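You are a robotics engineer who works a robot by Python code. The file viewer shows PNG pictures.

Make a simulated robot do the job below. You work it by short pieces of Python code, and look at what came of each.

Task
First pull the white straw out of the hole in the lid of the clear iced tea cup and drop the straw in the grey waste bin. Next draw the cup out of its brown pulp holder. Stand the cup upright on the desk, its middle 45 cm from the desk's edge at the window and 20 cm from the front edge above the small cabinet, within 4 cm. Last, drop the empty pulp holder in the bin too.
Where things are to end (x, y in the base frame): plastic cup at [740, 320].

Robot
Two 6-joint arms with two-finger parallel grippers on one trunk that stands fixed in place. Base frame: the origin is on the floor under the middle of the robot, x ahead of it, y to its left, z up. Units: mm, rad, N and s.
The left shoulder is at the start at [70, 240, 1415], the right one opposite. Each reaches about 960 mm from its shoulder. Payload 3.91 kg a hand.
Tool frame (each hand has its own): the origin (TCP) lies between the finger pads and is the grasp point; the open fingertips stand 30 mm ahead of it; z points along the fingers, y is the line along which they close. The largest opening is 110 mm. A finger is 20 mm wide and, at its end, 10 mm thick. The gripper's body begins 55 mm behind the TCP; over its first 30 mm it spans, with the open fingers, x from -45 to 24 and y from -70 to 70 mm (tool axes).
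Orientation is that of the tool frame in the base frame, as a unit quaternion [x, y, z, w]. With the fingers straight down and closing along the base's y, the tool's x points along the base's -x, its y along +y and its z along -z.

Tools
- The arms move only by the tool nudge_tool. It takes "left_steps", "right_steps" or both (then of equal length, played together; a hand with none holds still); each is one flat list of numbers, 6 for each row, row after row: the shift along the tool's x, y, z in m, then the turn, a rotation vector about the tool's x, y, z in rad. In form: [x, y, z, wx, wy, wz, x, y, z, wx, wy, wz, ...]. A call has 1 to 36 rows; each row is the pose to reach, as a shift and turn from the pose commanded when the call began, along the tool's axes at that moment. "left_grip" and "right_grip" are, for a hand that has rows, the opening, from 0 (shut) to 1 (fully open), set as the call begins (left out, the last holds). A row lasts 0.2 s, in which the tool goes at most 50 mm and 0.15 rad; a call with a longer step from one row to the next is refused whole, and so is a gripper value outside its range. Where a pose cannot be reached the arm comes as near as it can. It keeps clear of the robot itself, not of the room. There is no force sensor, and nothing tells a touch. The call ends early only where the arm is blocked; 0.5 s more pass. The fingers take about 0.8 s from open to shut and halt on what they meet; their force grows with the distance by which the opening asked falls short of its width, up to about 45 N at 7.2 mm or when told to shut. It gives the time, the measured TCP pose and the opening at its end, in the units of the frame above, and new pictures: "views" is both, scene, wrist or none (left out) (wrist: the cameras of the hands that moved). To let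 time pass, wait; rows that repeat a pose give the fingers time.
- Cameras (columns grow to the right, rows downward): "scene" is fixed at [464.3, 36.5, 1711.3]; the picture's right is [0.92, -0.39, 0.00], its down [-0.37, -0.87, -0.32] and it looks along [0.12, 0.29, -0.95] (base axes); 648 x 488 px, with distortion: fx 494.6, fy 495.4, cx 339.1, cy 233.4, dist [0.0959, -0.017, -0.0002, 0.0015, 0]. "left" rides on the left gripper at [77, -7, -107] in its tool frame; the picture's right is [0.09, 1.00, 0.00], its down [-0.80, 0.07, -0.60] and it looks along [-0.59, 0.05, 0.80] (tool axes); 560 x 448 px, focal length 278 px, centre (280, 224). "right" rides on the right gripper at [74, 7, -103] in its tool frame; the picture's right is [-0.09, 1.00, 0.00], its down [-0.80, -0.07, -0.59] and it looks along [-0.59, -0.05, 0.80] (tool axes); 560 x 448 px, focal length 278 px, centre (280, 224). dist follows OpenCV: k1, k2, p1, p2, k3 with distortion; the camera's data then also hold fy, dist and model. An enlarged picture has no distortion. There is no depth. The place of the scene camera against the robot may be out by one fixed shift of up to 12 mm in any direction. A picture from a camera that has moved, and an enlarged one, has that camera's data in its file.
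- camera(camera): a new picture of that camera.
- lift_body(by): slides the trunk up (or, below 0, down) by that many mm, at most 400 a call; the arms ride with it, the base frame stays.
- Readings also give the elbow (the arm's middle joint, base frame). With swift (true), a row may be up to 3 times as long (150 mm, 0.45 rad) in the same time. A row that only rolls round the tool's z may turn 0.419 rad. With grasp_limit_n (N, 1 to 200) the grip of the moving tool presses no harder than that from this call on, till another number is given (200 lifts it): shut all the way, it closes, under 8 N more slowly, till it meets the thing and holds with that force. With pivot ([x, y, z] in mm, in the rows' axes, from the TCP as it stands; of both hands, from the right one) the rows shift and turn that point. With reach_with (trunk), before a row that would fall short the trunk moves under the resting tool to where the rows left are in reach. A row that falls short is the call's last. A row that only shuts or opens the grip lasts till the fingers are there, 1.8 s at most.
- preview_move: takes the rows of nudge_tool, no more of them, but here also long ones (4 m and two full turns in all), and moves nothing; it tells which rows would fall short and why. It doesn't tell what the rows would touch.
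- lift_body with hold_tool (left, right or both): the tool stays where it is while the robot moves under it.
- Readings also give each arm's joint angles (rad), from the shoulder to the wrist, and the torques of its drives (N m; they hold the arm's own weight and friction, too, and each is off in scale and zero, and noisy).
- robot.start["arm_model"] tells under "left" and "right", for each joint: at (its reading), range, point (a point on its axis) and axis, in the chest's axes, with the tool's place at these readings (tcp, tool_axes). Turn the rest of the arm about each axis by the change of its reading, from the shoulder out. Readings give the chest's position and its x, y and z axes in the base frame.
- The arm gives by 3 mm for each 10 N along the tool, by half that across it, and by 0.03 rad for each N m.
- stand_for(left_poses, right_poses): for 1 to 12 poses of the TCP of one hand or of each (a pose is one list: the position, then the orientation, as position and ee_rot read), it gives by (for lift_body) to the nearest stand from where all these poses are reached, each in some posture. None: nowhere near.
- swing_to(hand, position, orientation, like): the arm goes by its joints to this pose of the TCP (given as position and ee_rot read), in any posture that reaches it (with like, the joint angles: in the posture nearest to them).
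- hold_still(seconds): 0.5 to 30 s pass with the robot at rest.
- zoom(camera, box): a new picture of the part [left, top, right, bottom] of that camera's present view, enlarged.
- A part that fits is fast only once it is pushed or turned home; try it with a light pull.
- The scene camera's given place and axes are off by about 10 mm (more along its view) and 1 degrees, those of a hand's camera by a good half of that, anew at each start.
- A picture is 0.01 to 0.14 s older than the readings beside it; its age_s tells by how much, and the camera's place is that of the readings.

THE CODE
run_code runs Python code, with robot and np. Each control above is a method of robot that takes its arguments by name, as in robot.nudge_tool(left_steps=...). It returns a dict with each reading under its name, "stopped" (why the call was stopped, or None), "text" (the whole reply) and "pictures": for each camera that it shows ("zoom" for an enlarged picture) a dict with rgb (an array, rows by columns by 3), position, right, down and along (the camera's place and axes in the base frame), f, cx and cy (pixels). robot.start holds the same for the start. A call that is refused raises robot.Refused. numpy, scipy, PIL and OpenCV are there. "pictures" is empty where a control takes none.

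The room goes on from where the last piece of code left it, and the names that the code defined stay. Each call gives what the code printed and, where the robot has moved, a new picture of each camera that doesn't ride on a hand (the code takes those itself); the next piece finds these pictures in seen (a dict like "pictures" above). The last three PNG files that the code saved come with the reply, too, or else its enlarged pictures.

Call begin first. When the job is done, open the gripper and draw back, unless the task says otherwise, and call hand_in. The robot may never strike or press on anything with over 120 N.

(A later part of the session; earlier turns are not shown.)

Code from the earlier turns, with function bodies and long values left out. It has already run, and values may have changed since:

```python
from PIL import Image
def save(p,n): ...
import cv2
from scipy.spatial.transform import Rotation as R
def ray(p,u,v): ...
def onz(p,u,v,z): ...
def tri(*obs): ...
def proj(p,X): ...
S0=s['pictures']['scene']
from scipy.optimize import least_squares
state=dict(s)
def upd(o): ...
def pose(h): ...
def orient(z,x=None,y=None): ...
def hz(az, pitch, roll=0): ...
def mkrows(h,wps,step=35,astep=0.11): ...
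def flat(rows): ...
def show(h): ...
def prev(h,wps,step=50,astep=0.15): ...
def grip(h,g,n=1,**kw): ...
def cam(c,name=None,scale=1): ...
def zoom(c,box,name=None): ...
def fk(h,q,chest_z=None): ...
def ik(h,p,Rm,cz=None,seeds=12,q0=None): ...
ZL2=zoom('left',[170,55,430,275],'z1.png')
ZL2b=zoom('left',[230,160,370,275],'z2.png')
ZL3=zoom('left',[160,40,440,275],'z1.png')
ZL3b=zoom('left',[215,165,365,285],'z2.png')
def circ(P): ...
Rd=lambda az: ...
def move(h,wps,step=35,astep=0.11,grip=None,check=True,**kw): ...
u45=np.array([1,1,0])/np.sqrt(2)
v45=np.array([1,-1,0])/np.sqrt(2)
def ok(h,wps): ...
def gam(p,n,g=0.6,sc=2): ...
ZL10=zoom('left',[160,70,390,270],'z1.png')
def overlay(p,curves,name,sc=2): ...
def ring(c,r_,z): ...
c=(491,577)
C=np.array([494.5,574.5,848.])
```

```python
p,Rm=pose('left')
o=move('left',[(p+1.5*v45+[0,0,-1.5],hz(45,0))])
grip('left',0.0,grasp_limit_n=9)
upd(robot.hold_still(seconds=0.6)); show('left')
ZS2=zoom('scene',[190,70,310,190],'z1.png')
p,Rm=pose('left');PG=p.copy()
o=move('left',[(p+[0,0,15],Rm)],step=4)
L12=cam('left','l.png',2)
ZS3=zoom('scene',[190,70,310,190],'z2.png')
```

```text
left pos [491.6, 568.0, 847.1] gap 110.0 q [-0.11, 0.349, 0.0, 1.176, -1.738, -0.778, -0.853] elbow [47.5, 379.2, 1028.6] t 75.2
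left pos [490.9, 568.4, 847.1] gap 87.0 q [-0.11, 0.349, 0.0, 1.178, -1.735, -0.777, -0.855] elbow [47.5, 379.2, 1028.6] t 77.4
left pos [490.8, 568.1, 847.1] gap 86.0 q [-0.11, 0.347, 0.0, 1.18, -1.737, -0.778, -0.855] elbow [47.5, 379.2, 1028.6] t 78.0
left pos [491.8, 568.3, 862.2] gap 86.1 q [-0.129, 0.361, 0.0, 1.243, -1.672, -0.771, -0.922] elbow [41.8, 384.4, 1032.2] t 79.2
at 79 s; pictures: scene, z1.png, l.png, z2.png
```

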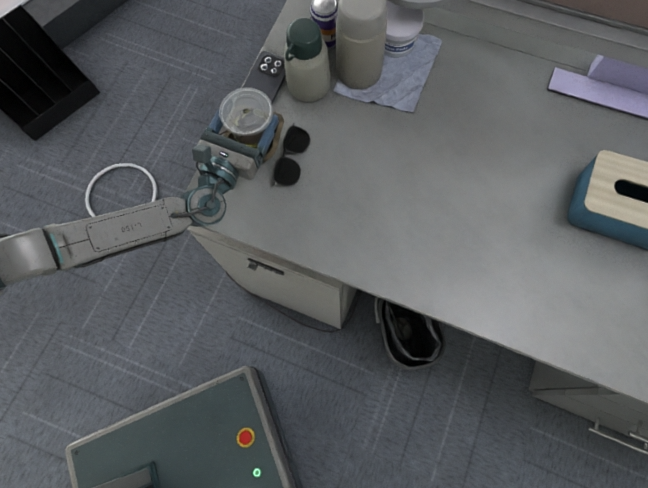

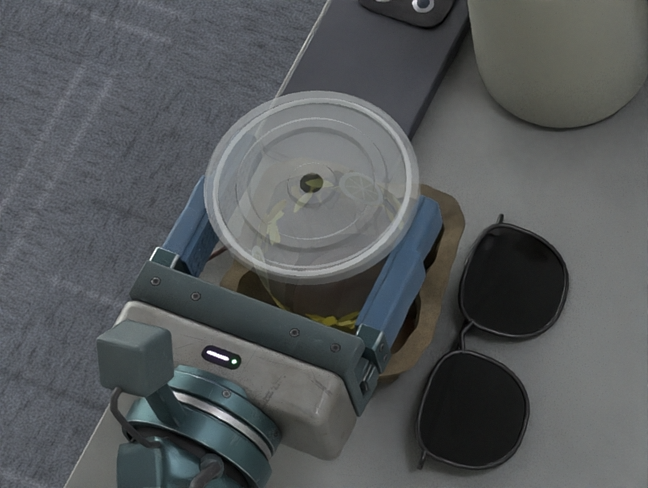

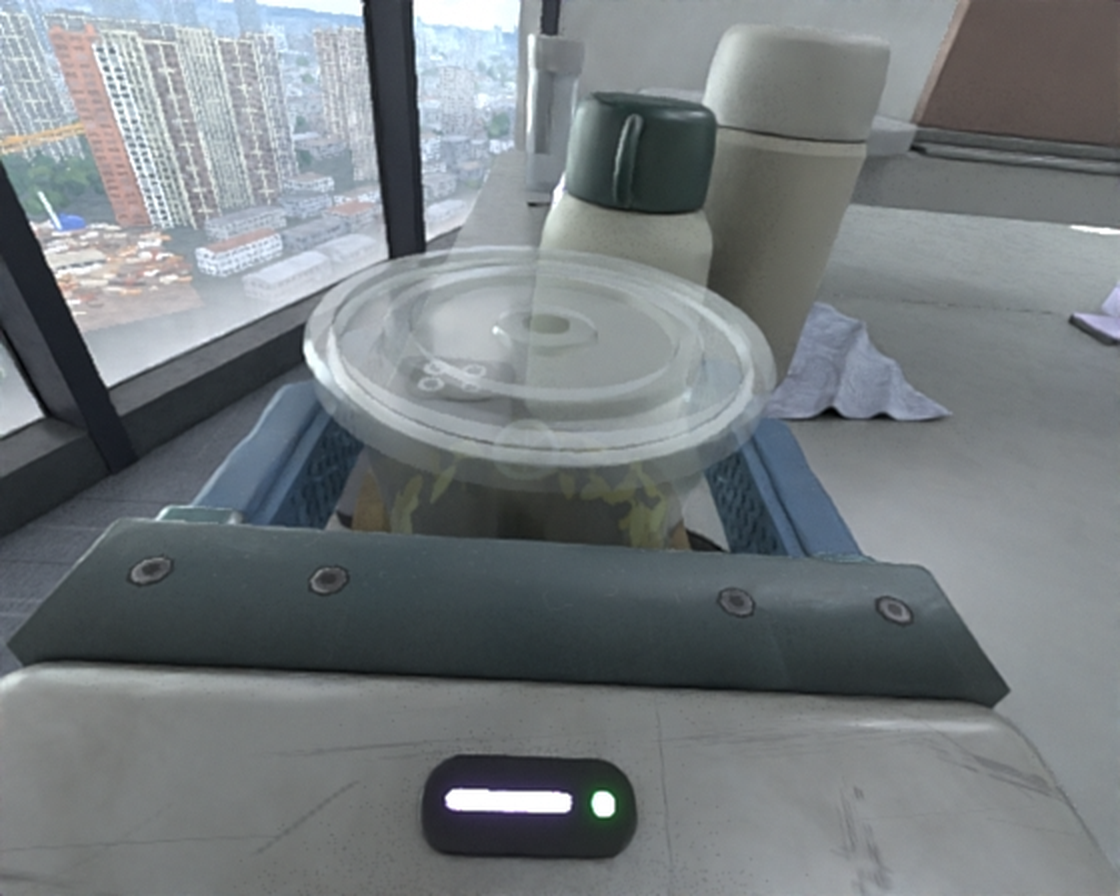

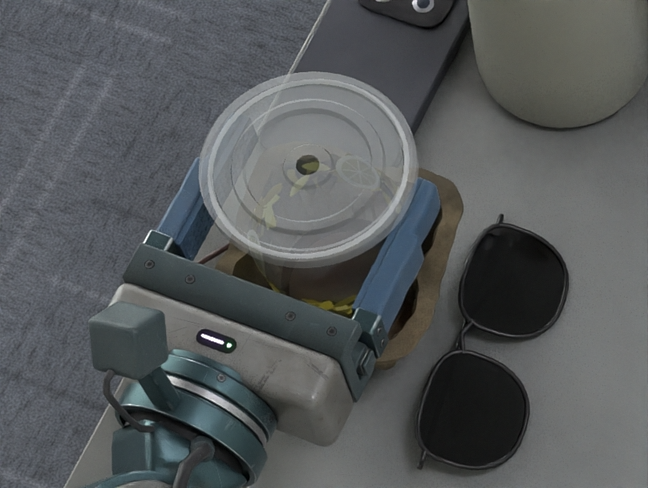

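```python
print('tissue box',onz(S0,570,218,750),onz(S0,648,252,750))
for cz in (1300,1250,1200):
  print('chest',cz)
  for p_,az in [([491,568,925],45),([600,420,925],35),([700,280,925],15),([740,220,925],0),([770,160,925],-15),([815,50,925],-30),([815,50,925],-40)]:
    so=ik('left',np.array(p_),hz(az,0),cz,seeds=6);print(p_,az,so[:2],[np.round(fk('left',q,cz)[2][3]).tolist() for q in so[:1]])
  for p_,az in [([830,25,850],60),([830,25,850],50)]:
    so=ik('right',np.array(p_),hz(az,0),cz,seeds=6);print('R',p_,az,so[:2],[np.round(fk('right',q,cz)[2][3]).tolist() for q in so[:1]])
```

```text
tissue box [1032.867  182.227  750.   ] [1130.754   63.951  750.   ]
chest 1300
[491, 568, 925] 45 [array([-0.264,  0.594,  0.   ,  1.799, -1.054, -0.915, -1.479]), array([-0.264,  0.593,  0.   ,  1.799,  2.088,  0.915,  1.662])] [[0.0, 468.0, 968.0]]
[600, 420, 925] 35 [array([-0.012,  0.192,  0.   ,  1.714, -1.206, -0.649, -1.784]), array([-0.012,  0.191,  0.   ,  1.713,  1.936,  0.649,  1.357])] [[85.0, 317.0, 898.0]]
[700, 280, 925] 15 [array([ 0.165, -0.018,  0.   ,  1.53 , -1.154, -0.29 , -2.022]), array([ 0.165, -0.019,  0.   ,  1.53 ,  1.988,  0.29 ,  1.119])] [[157.0, 232.0, 900.0]]
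[740, 220, 925] 0 [] []
[770, 160, 925] -15 [array([ 0.342, -0.056,  0.   ,  1.291, -1.87 ,  0.254, -1.317]), array([ 0.342, -0.057,  0.   ,  1.29 ,  1.272, -0.254,  1.825])] [[226.0, 216.0, 922.0]]
[815, 50, 925] -30 [array([ 0.534, -0.151,  0.   ,  0.981, -1.596,  0.443, -1.685]), array([ 0.534, -0.151,  0.   ,  0.982,  1.545, -0.442,  1.457])] [[293.0, 178.0, 962.0]]
[815, 50, 925] -40 [array([ 0.59 , -0.103,  0.   ,  0.899, -1.549,  0.638, -1.704]), array([ 0.589, -0.103,  0.   ,  0.899,  1.592, -0.638,  1.438])] [[313.0, 197.0, 973.0]]
R [830, 25, 850] 60 [] []
R [830, 25, 850] 50 [] []
chest 1250
[491, 568, 925] 45 [array([-0.277,  0.691,  0.   ,  1.92 , -0.912, -1.005, -1.568]), array([-0.276,  0.69 ,  0.   ,  1.92 ,  2.23 ,  1.005,  1.573])] [[3.0, 500.0, 942.0]]
[600, 420, 925] 35 [array([ 0.005,  0.216,  0.   ,  1.833, -1.03 , -0.71 , -1.979]), array([0.005, 0.216, 0.   , 1.833, 2.112, 0.711, 1.163])] [[92.0, 327.0, 851.0]]
[700, 280, 925] 15 [array([ 0.182, -0.02 ,  0.   ,  1.649, -0.821, -0.366, -2.374]), array([ 0.182, -0.02 ,  0.   ,  1.649,  2.321,  0.367,  0.767])] [[163.0, 231.0, 851.0]]
[740, 220, 925] 0 [] []
[770, 160, 925] -15 [array([ 0.352, -0.061,  0.   ,  1.416, -2.281,  0.319, -0.894]), array([ 0.352, -0.062,  0.   ,  1.416,  0.861, -0.319,  2.248])] [[230.0, 214.0, 874.0]]
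[815, 50, 925] -30 [array([ 0.529, -0.162,  0.   ,  1.127, -1.895,  0.463, -1.365]), array([ 0.529, -0.162,  0.   ,  1.128,  1.246, -0.462,  1.777])] [[291.0, 173.0, 912.0]]
[815, 50, 925] -40 [array([ 0.58 , -0.111,  0.   ,  1.054, -1.75 ,  0.647, -1.461]), array([ 0.579, -0.111,  0.   ,  1.054,  1.391, -0.646,  1.681])] [[310.0, 194.0, 921.0]]
R [830, 25, 850] 60 [] []
R [830, 25, 850] 50 [array([ 0.826, -0.161,  0.   ,  0.388,  1.829, -0.78 ,  1.066]), array([ 0.826, -0.161,  0.   ,  0.389, -1.313,  0.78 , -2.075])] [[381.0, -175.0, 991.0]]
chest 1200
[491, 568, 925] 45 [array([-0.28 ,  0.808,  0.   ,  2.026, -0.779, -1.11 , -1.621]), array([-0.279,  0.807,  0.   ,  2.026,  2.363,  1.11 ,  1.52 ])] [[11.0, 535.0, 923.0]]
[600, 420, 925] 35 [array([ 0.04 ,  0.243,  0.   ,  1.937, -0.881, -0.791, -2.143]), array([0.04 , 0.243, 0.   , 1.937, 2.26 , 0.791, 0.998])] [[106.0, 338.0, 804.0]]
[700, 280, 925] 15 [array([ 0.214, -0.022,  0.   ,  1.751, -0.623, -0.468, -2.593]), array([ 0.215, -0.022,  0.   ,  1.751,  2.519,  0.469,  0.548])] [[177.0, 230.0, 805.0]]
[740, 220, 925] 0 [] []
[770, 160, 925] -15 [array([ 0.378, -0.066,  0.   ,  1.52 , -2.519,  0.414, -0.644]), array([ 0.378, -0.066,  0.   ,  1.52 ,  0.623, -0.414,  2.497])] [[239.0, 212.0, 828.0]]
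[815, 50, 925] -30 [array([ 0.543, -0.173,  0.   ,  1.243, -2.131,  0.513, -1.109]), array([ 0.543, -0.173,  0.   ,  1.243,  1.011, -0.512,  2.032])] [[296.0, 168.0, 866.0]]
[815, 50, 925] -40 [array([ 0.591, -0.118,  0.   ,  1.174, -1.921,  0.677, -1.253]), array([ 0.59 , -0.118,  0.   ,  1.174,  1.22 , -0.676,  1.889])] [[313.0, 191.0, 874.0]]
R [830, 25, 850] 60 [array([ 0.87 , -0.137,  0.   ,  0.457,  1.657, -0.942,  1.275]), array([ 0.869, -0.137,  0.   ,  0.458, -1.485,  0.942, -1.866])] [[393.0, -185.0, 954.0]]
R [830, 25, 850] 50 [array([ 0.741, -0.173,  0.   ,  0.69 ,  1.583, -0.748,  1.379]), array([ 0.741, -0.173,  0.   ,  0.691, -1.558,  0.748, -1.762])] [[357.0, -171.0, 916.0]]
at 79 s; pictures: none, as the robot has not moved
```

```python
o=move('left',[([490,567,925],hz(45,0))],step=10)
o=move('left',[([500,500,925],hz(42,0)),([600,400,925],hz(33,0)),([690,280,925],hz(16,0))],step=15,astep=0.05)
o=upd(robot.lift_body(by=-95,hold_tool='left'));show('left');show('right');print(state['chest position'])
L13=cam('left','l.png',1)
R5=cam('right','r.png',2)
```

```text
left pos [489.2, 567.0, 924.0] gap 86.1 q [-0.204, 0.426, 0.0, 1.475, -1.45, -0.792, -1.141] elbow [13.1, 408.6, 1045.6] t 81.1
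left pos [688.9, 277.8, 927.3] gap 86.1 q [0.155, -0.024, 0.0, 1.239, -2.128, -0.335, -1.018] elbow [155.5, 229.6, 1015.4] t 86.7
left pos [689.0, 278.2, 927.8] gap 86.1 q [0.131, -0.03, 0.0, 1.532, -1.299, -0.295, -1.883] elbow [141.2, 227.1, 915.7] t 88.7
right pos [540.7, -218.2, 884.4] gap 110.0 q [-0.026, 0.339, 0.0, 1.637, 1.637, -1.014, 1.745] elbow [81.2, -377.6, 930.7] t 88.7
[3.9, -0.7, 1319.1]
at 89 s; pictures: scene, l.png, r.png
```

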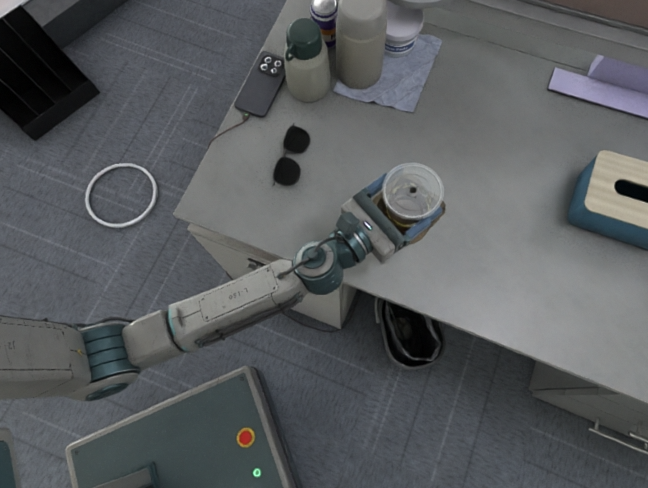

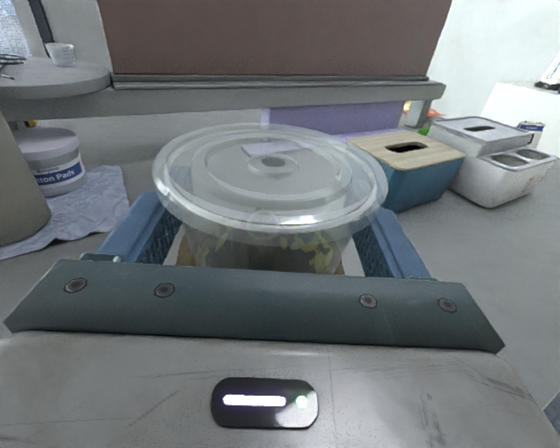

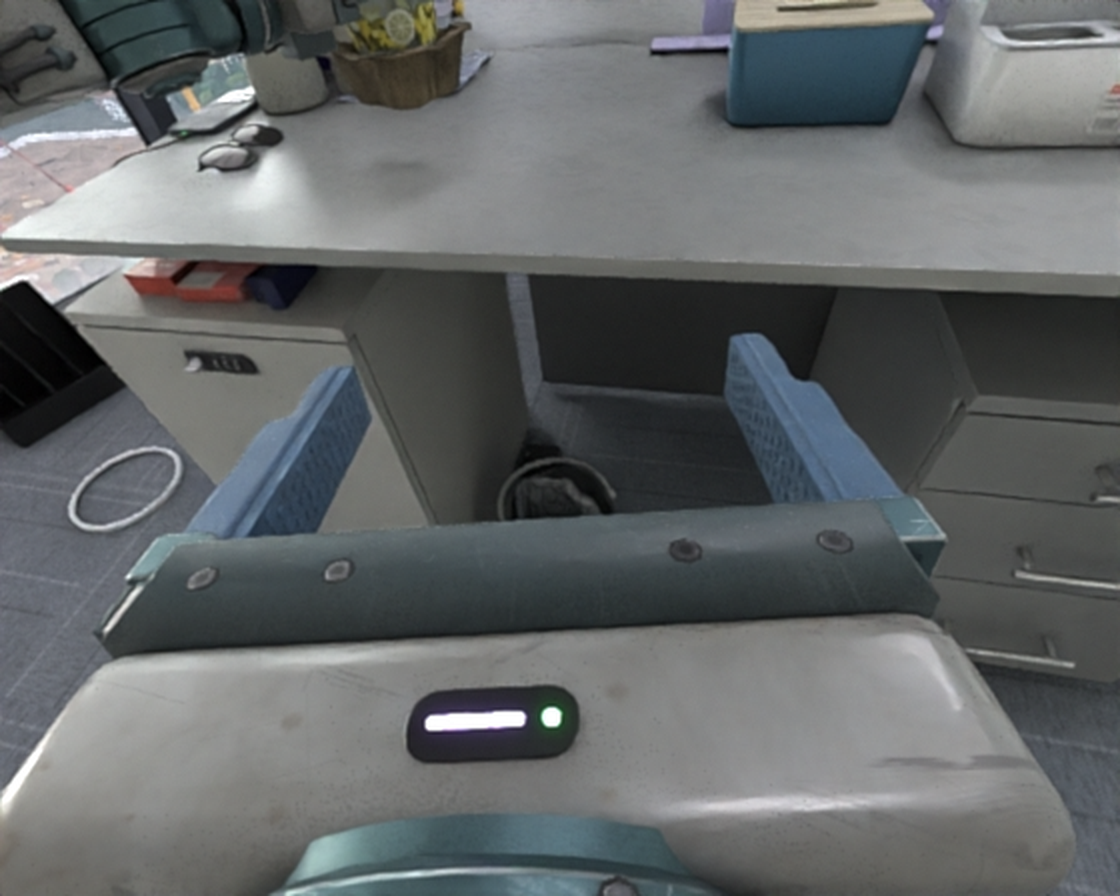

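```python
o=upd(robot.lift_body(by=14,hold_tool='left'));show('left')
def jrows(h,qs):
    q0=np.array(state[h+'_joint angles']);p0,R0,_=fk(h,q0);rows=[];info=[]
    for q in qs:
        p,Rm,_=fk(h,q);rows.append(list(R0.T@(p-p0)/1000)+list(R.from_matrix(R0.T@Rm).as_rotvec()));info.append((p.round().tolist(),round(np.degrees(np.arccos(min(1,Rm[2,0]))),1)))
    return rows,info
q0=np.array(state['left_joint angles'])
qs=[]
for a in [-0.24,-0.18,-0.12,-0.04,0.04,0.12,0.18,0.24,0.3]:
    q=q0.copy();q[5]=a;qs.append(q)
rows,info=jrows('left',qs);print(info)
print(robot.preview_move(left_steps=flat(rows))['text'])
```

```text
left pos [689.1, 278.3, 927.1] gap 86.1 q [0.131, -0.03, 0.0, 1.496, -1.419, -0.288, -1.758] elbow [146.3, 229.0, 925.5] t 89.6
[([688.0, 269.0, 932.0], np.float64(0.7)), ([690.0, 258.0, 934.0], np.float64(1.3)), ([692.0, 247.0, 936.0], np.float64(2.0)), ([693.0, 232.0, 939.0], np.float64(2.8)), ([693.0, 217.0, 941.0], np.float64(3.7)), ([691.0, 202.0, 944.0], np.float64(4.5)), ([689.0, 191.0, 946.0], np.float64(5.1)), ([687.0, 180.0, 948.0], np.float64(5.8)), ([684.0, 169.0, 950.0], np.float64(6.4))]
every row is in reach
at 90 s; pictures: scene
```

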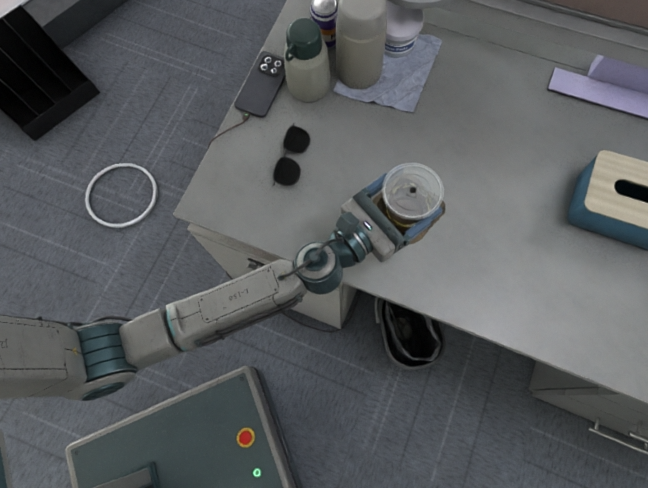

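```python
o=upd(robot.lift_body(by=18,hold_tool='left'));show('left')
q0=np.array(state['left_joint angles'])
qs=[]
for a in [-0.24,-0.18,-0.12,-0.04,0.04,0.12,0.18,0.24,0.3]:
    q=q0.copy();q[5]=a;qs.append(q)
rows,info=jrows('left',qs);print(info)
t=robot.preview_move(left_steps=flat(rows))['text'];print(t)
if 'every row' in t and info[-1][1]<4:
    o=upd(robot.nudge_tool(left_steps=flat(rows)));show('left');print(o['stopped'])
```

```text
left pos [687.3, 278.5, 927.3] gap 86.1 q [0.131, -0.028, 0.0, 1.443, -1.597, -0.284, -1.571] elbow [145.9, 228.5, 947.0] t 90.5
[([687.0, 269.0, 930.0], np.float64(0.0)), ([690.0, 258.0, 930.0], np.float64(0.0)), ([691.0, 247.0, 930.0], np.float64(0.0)), ([692.0, 232.0, 930.0], np.float64(0.0)), ([692.0, 216.0, 930.0], np.float64(0.0)), ([691.0, 201.0, 930.0], np.float64(0.0)), ([689.0, 190.0, 930.0], np.float64(0.0)), ([687.0, 179.0, 930.0], np.float64(0.0)), ([684.0, 168.0, 930.0], np.float64(0.0))]
every row is in reach
left pos [685.1, 169.7, 928.2] gap 86.1 q [0.129, -0.03, 0.0, 1.449, -1.625, 0.302, -1.543] elbow [142.3, 230.7, 945.0] t 93.0
None
at 93 s; pictures: scene
```

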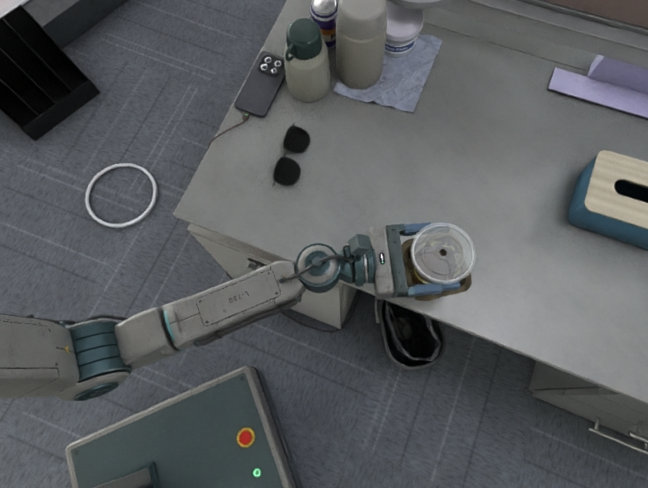

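```python
o=move('left',[([760,130,928],hz(-28,0)),([800,60,928],hz(-35,0))],step=15,astep=0.05)
o=upd(robot.lift_body(by=-140,hold_tool='both'));show('left');show('right');print(state['chest position'],o['stopped'])
pl,Rl=pose('left');CC=pl+7*Rl[:,2];print(CC)
a55=hz(55,0)[:,2]
o=move('right',[(np.r_[(CC-190*a55)[:2],865],hz(55,0))],step=25)
R6=cam('right','r.png',2)
```

```text
left pos [801.1, 59.3, 928.6] gap 86.1 q [0.527, -0.11, 0.0, 0.878, -1.4, 0.559, -1.881] elbow [292.9, 192.6, 1008.9] t 96.4
left pos [801.2, 58.9, 930.0] gap 86.1 q [0.517, -0.134, 0.0, 1.276, -2.012, 0.604, -1.183] elbow [288.0, 186.2, 871.3] t 99.0
right pos [541.4, -218.6, 917.5] gap 110.0 q [0.026, 0.471, 0.0, 1.946, 1.543, -0.998, 2.169] elbow [100.2, -422.7, 849.6] t 99.0
[3.6, -2.6, 1214.0] None
[806.947  54.903 930.031]
right pos [697.8, -99.9, 864.3] gap 110.0 q [0.344, 0.03, 0.0, 1.37, 1.503, -0.972, 1.738] elbow [225.6, -249.6, 836.1] t 101.3
at 101 s; pictures: scene, r.png
```

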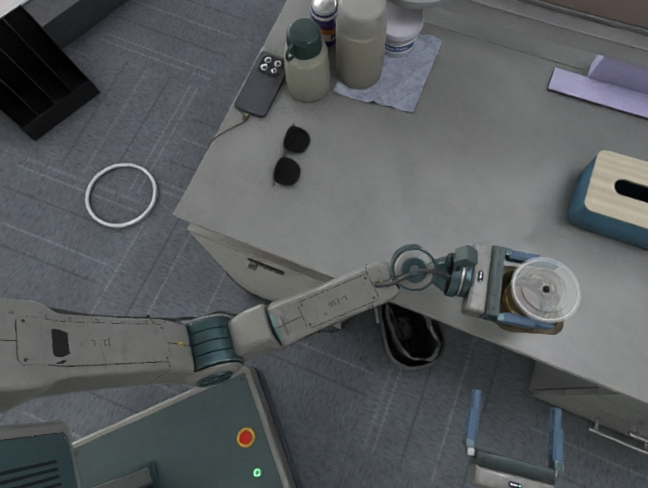

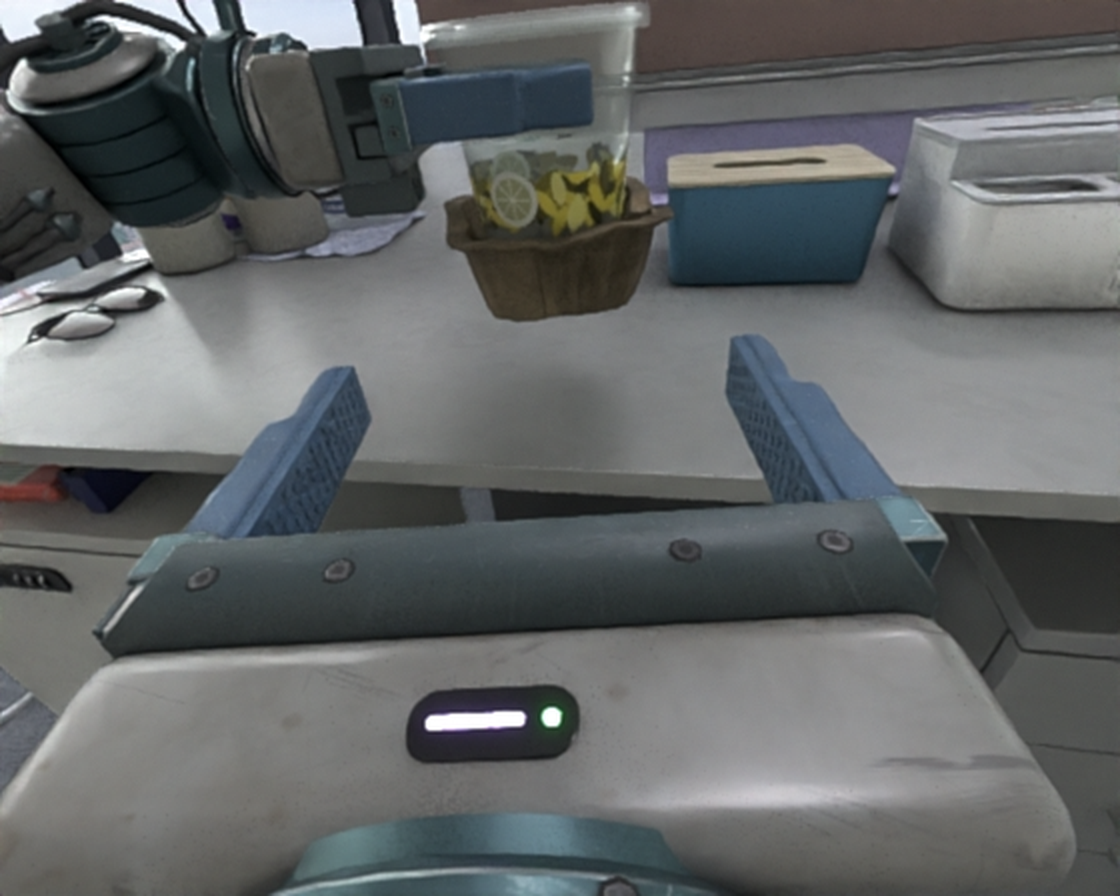

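```python
ZR6=zoom('right',[190,0,370,170],'z1.png')
p,Rm=pose('right')
print(proj(R6,[p+Rm@np.array([10,y,30]) for y in (-55,55)])*2,'seen (354,367),(731,337)')
pl,Rl=pose('left')
def sq(c,Rm,h,zz):
    return np.array([np.r_[(c+a*h*Rm[:,1]+b*h*Rm[:,2])[:2],zz] for a,b in [(1,1),(1,-1),(-1,-1),(-1,1),(1,1)]])
fing=np.array([pl+Rl@np.array(v) for v in [(10,53,-10),(10,53,30),(-10,53,30),(-10,53,-10)]])
overlay(ZR6,[(ring(CC,50,957),(255,0,0)),(sq(CC,Rl,53,881),(0,255,0)),(sq(CC,Rl,35,833),(0,0,255)),(fing,(255,255,0))],'z1.png')
```

```text
[[351.724 363.513]
 [769.075 329.744]] seen (354,367),(731,337)
at 101 s; pictures: z1.png
```

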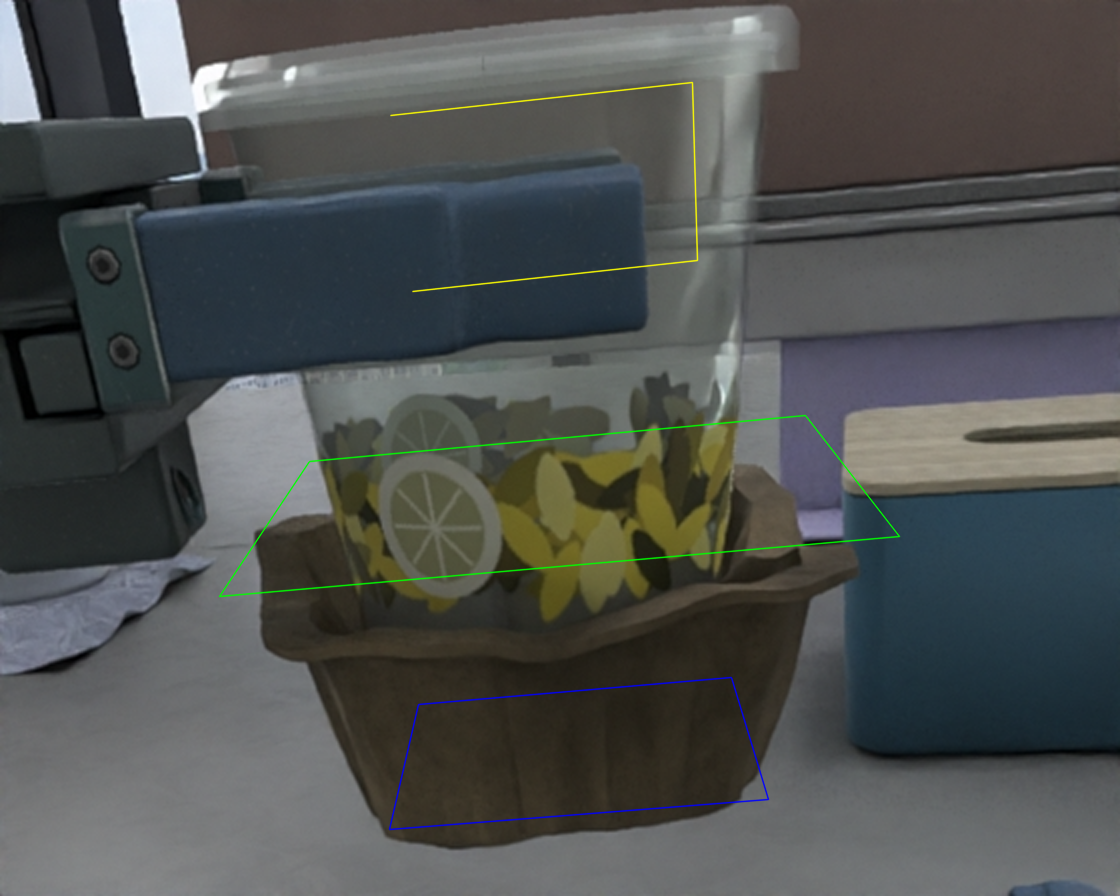

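```python
def shifted(pic,Rm,d,w=np.zeros(3)):
    q=dict(pic);q['position']=np.array(pic['position'])+Rm@d
    Q=R.from_rotvec(Rm@w).as_matrix()
    for k in('right','down','along'):q[k]=Q@np.array(pic[k])
    return q
p,Rm=pose('right')
def f(x):
    a=shifted(R6,Rm,x[:3],x[3:]);b=shifted(ZR6,Rm,x[:3],x[3:])
    e1=(proj(a,[p+Rm@np.array([10,y,30]) for y in (-55,55)])*2-np.array([[354,367],[731,337]])).ravel()/3
    e2=(proj(b,fing[1:3])*2-np.array([[642,165],[648,328]])).ravel()/15
    return np.r_[e1,e2,x[:3]/10,x[3:]/0.01]
xr=least_squares(f,np.zeros(6)).x;print(xr,f(xr))
def fixR(pic): return shifted(pic,pose('right')[1],xr[:3],xr[3:])
Z=fixR(ZR6)
overlay(Z,[(ring(CC,50,957),(255,0,0)),(sq(CC,Rl,53,881),(0,255,0)),(sq(CC,Rl,35,833),(0,0,255)),(sq(CC,Rl,42,862),(0,255,255)),(fing,(255,255,0))],'z1.png')
```

```text
[  7.236   5.361 -13.466  -0.003   0.004  -0.001] [-0.046  0.251 -0.113  0.065  0.209 -0.333  0.299 -0.416  0.724  0.536
 -1.347 -0.261  0.418 -0.067]
at 101 s; pictures: z1.png
```

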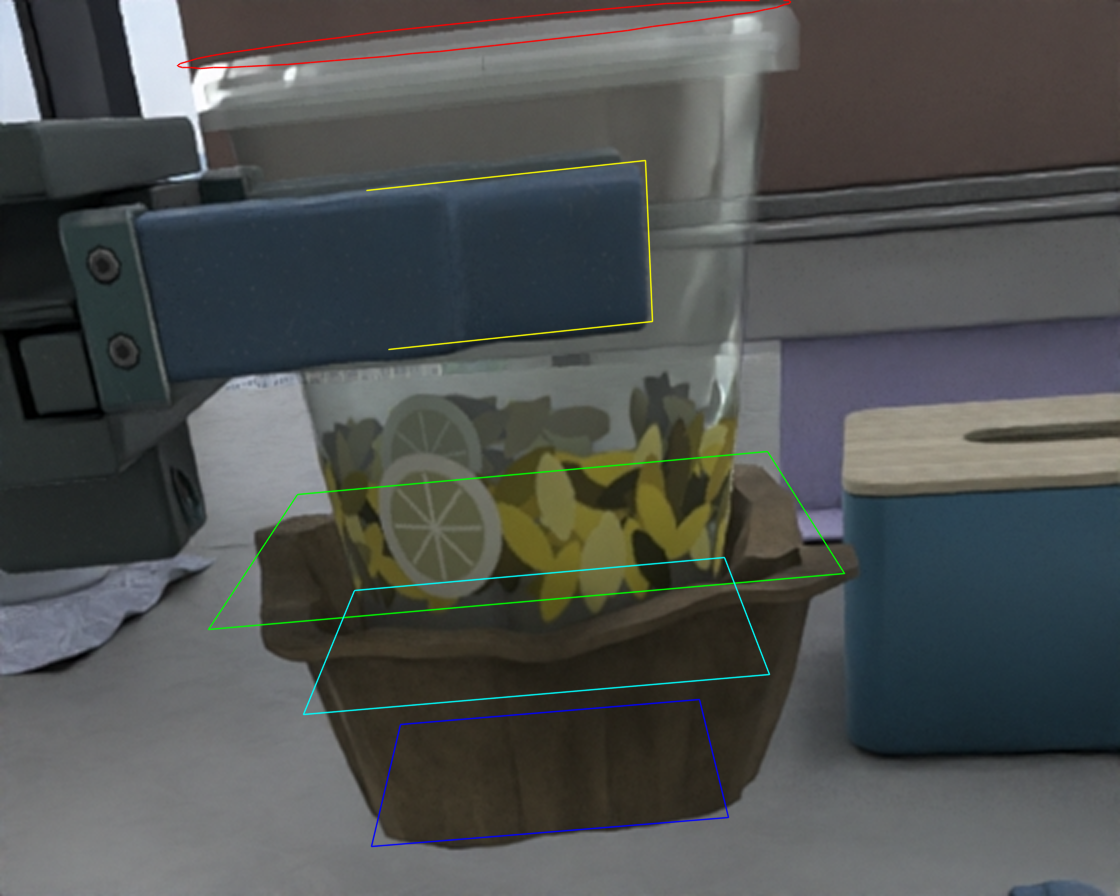

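```python
HC=CC+4*Rl[:,2];HC[2]=852
print(ok('right',[(HC-110*a55,hz(55,0)),(HC-15*a55,hz(55,0))]))
o=move('right',[(HC-90*a55,hz(55,0))],step=20)
R7=cam('right','r.png',2)
ZS=zoom('scene',[440,220,620,400],'z2.png')
```

```text
every row is in reach
right pos [757.6, -22.2, 851.7] gap 110.0 q [0.51, -0.106, 0.0, 1.077, 1.464, -0.909, 1.587] elbow [286.1, -199.6, 867.4] t 103.2
at 103 s; pictures: scene, r.png, z2.png
```

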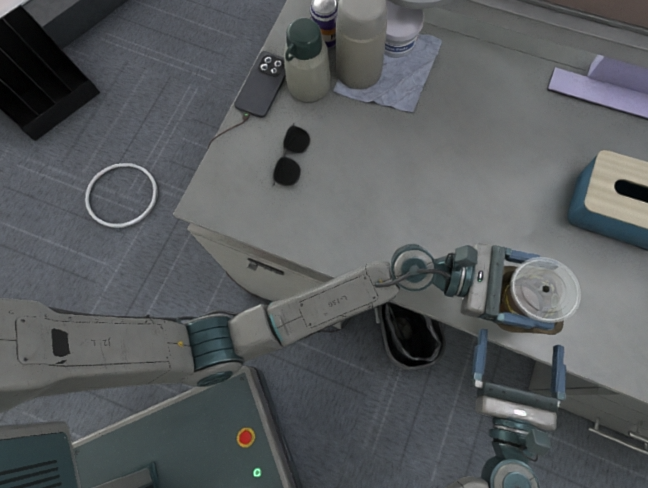

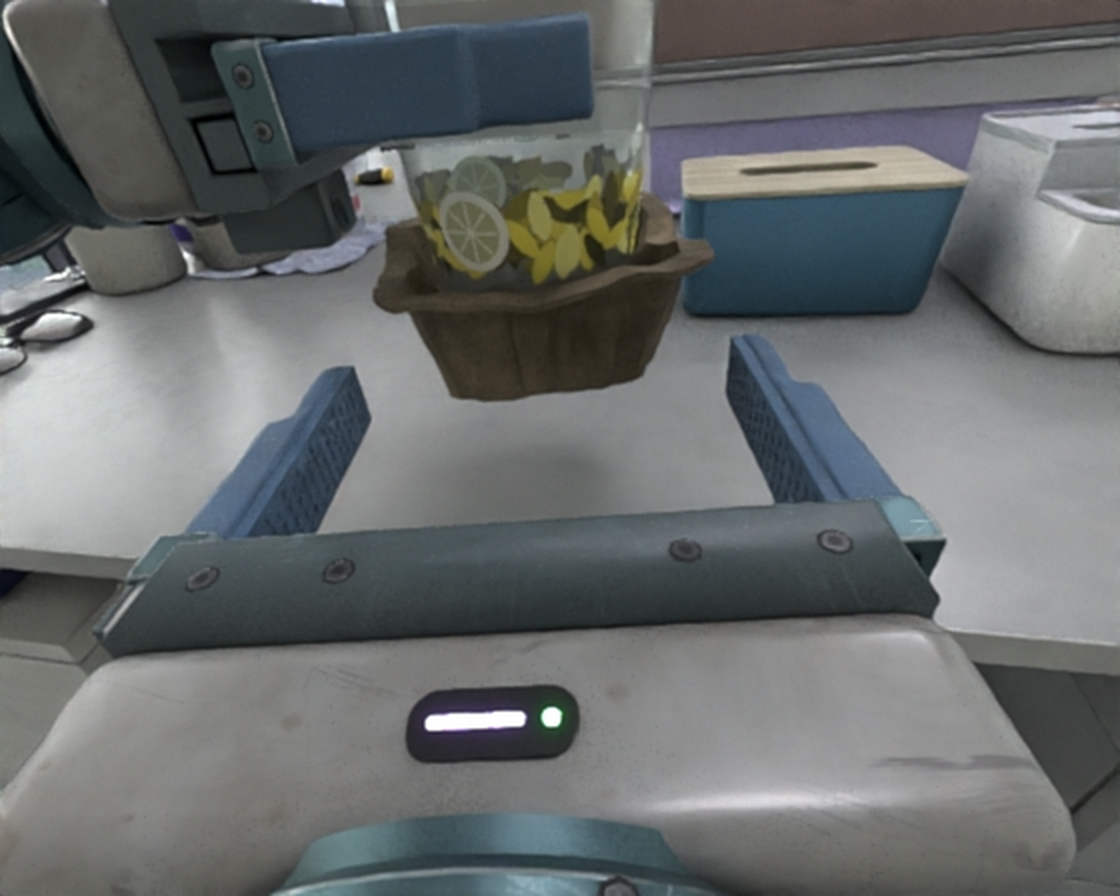

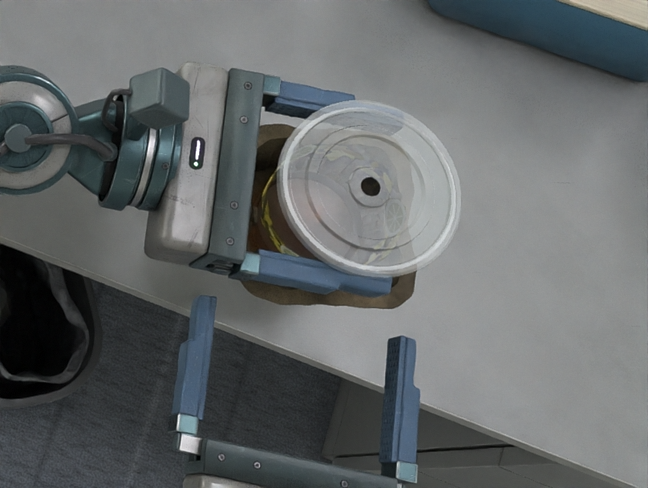

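```python
o=move('right',[(HC-15*a55,hz(55,0))],step=10)
print(o['text'][-300:])
R8=cam('right','r.png',2)
ZS=zoom('scene',[440,220,620,400],'z2.png')
```

```text
right pos [804.4, 43.4, 852.3] gap 110.0 q [0.679, -0.187, 0.0, 0.778, 1.52, -0.831, 1.433] elbow [337.8, -166.3, 912.3] t 105.7
 -4.71, -0.95, 9.34, 0.76, -0.35, 0.12]
right_elbow: [337.8, -166.3, 912.3]
right joints allow a turn about the tool's z of: [1.571, -4.363]
trunk travel left (down, up): [-707.0, 233.0]
chest position: [3.5, -0.2, 1213.4]
chest axes: [[1.0, 0.0, -0.0038], [0.0, 1.0, -0.0002], [0.0038, 0.0002, 1.0]]
at 106 s; pictures: scene, r.png, z2.png
```

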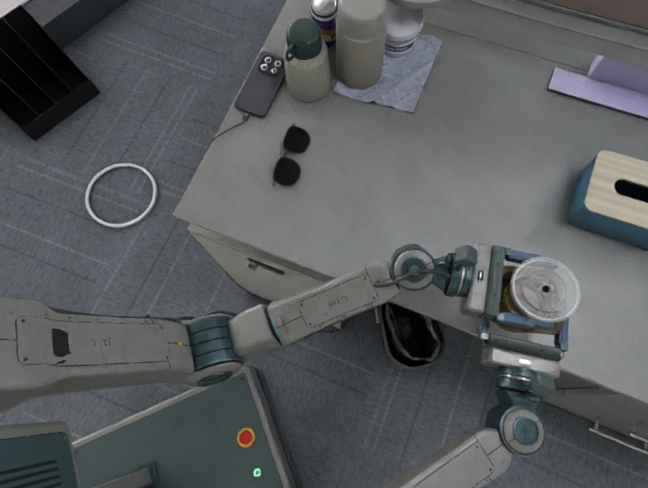

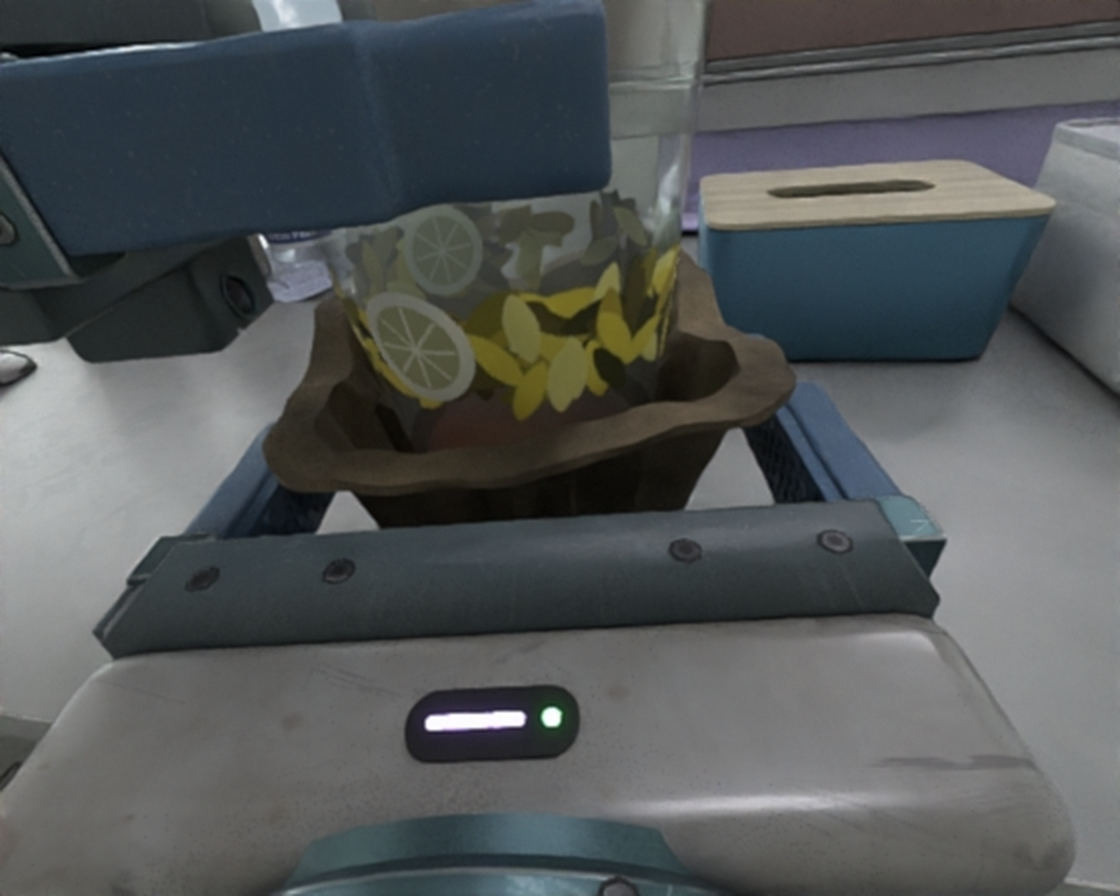

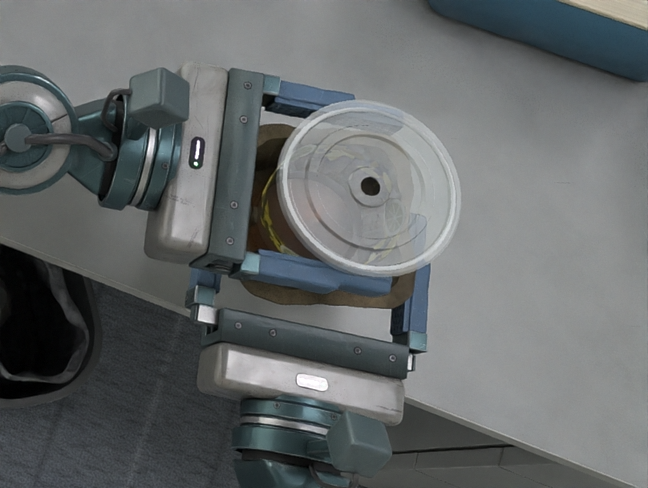

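```python
grip('right',0.0,grasp_limit_n=15)
upd(robot.hold_still(seconds=0.7)); show('right')
grip('left',0.0,grasp_limit_n=12)
R9=cam('right','r0.png',1)
pl,Rl=pose('left');PL0=pl.copy()
o=move('left',[(pl+[0,0,12],Rl)],step=2.5);show('right')
R10=cam('right','r.png',1)
L14=cam('left','l.png',1)
```

```text
right pos [803.9, 42.2, 853.5] gap 97.5 q [0.675, -0.185, 0.0, 0.784, 1.517, -0.833, 1.44] elbow [341.6, -163.1, 910.1] t 107.3
right pos [803.7, 42.3, 853.6] gap 97.5 q [0.675, -0.187, 0.0, 0.785, 1.515, -0.833, 1.442] elbow [341.6, -163.1, 910.1] t 108.0
left pos [802.0, 59.3, 928.5] gap 86.1 q [0.515, -0.134, 0.0, 1.278, -2.011, 0.604, -1.185] elbow [286.5, 187.6, 867.9] t 108.7
left pos [801.6, 58.8, 939.5] gap 86.1 q [0.52, -0.138, 0.0, 1.3, -2.051, 0.614, -1.14] elbow [292.4, 183.2, 874.0] t 110.1
right pos [803.7, 42.2, 853.6] gap 97.5 q [0.675, -0.185, 0.0, 0.785, 1.515, -0.833, 1.442] elbow [341.6, -163.1, 910.1] t 110.1
at 110 s; pictures: scene, r0.png, r.png, l.png
```

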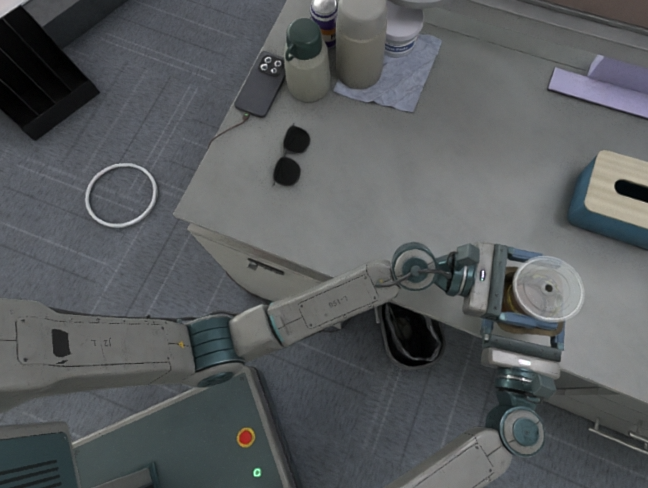

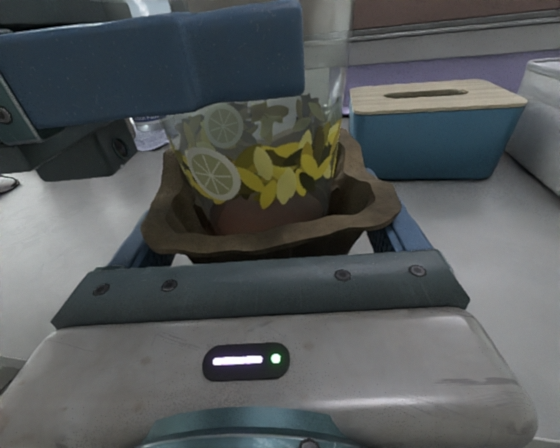

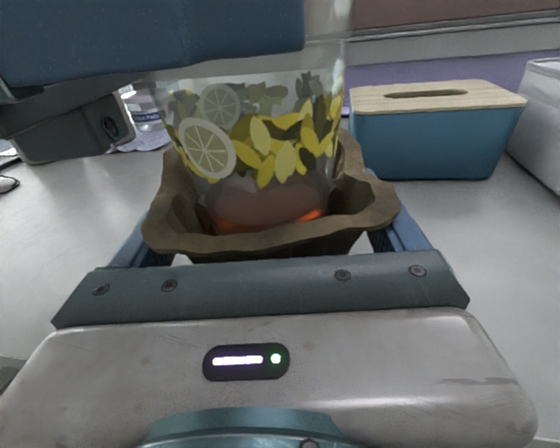

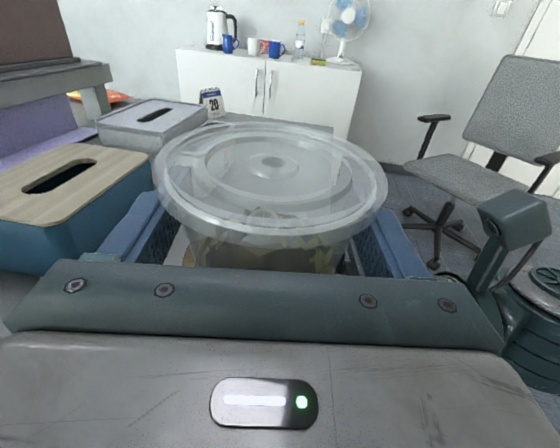

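```python
pl,Rl=pose('left')
o=move('left',[(pl+[0,0,65],Rl)],step=6);show('right')
R11=cam('right','r.png',2)
ZS=zoom('scene',[460,220,640,400],'z2.png')
```

```text
left pos [802.7, 58.4, 1005.8] gap 86.1 q [0.567, -0.148, 0.0, 1.412, -2.239, 0.695, -0.913] elbow [303.1, 179.4, 880.5] t 112.8
right pos [803.7, 42.2, 853.6] gap 97.5 q [0.675, -0.185, 0.0, 0.785, 1.515, -0.833, 1.442] elbow [341.6, -163.1, 910.1] t 112.8
at 113 s; pictures: scene, r.png, z2.png
```

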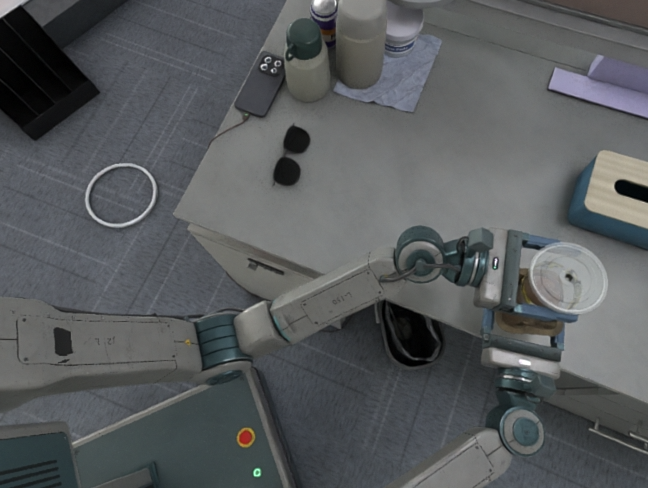

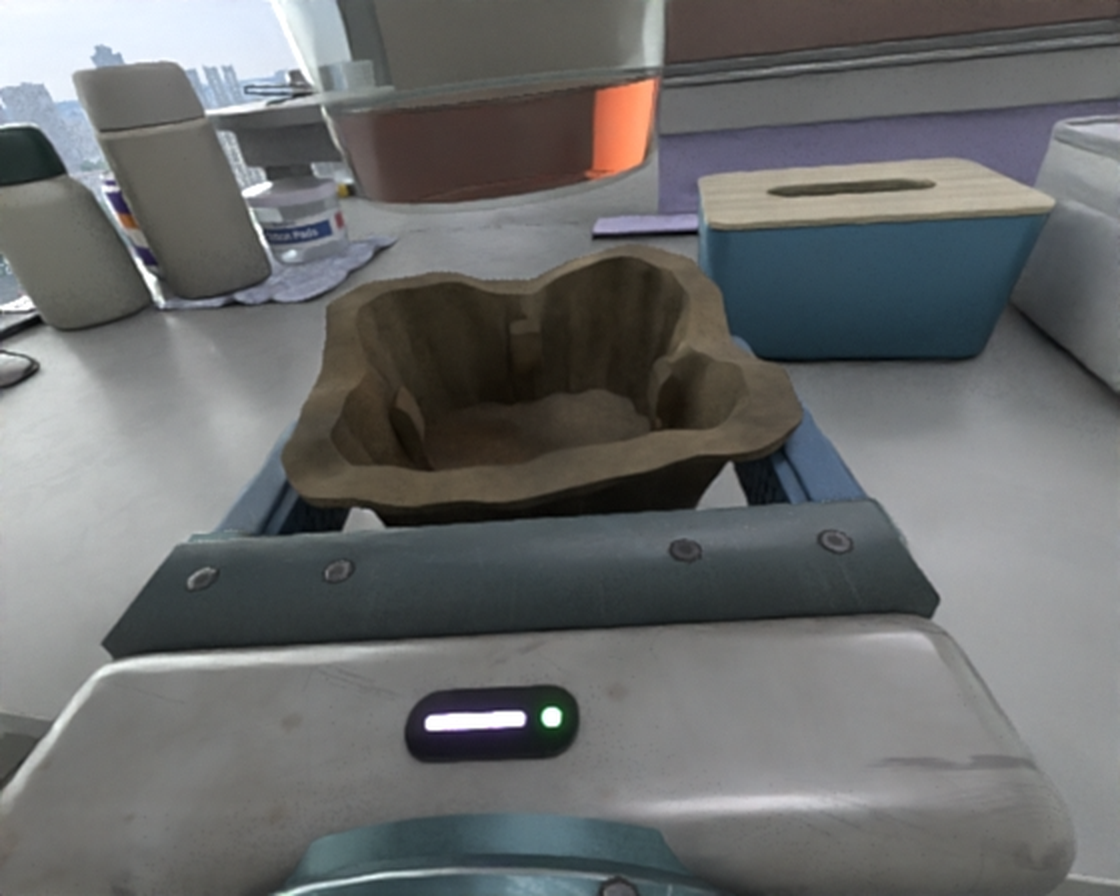

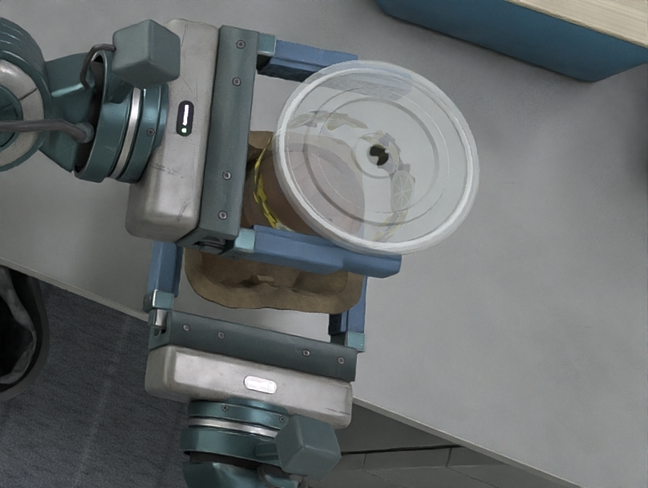

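```python
pl,Rl=pose('left');c=pl+10*Rl[:,2]
Z=fixR(R11)
overlay(Z,[(ring(c,31,pl[2]-90),(255,0,0)),(ring(c,31,pl[2]-95),(0,255,0)),(ring(c,31,pl[2]-100),(0,0,255))],'z1.png')
o=move('left',[([790,130,1005],hz(-28,0)),([740,190,990],hz(-20,0))],step=15,astep=0.05)
R12=cam('right','r.png',2)
ZS=zoom('scene',[440,240,600,400],'z2.png')
```

```text
left pos [739.9, 189.7, 990.9] gap 86.1 q [0.361, 0.042, 0.0, 1.714, -2.452, 0.602, -0.552] elbow [236.0, 259.6, 837.0] t 115.6
at 116 s; pictures: scene, z1.png, r.png, z2.png
```

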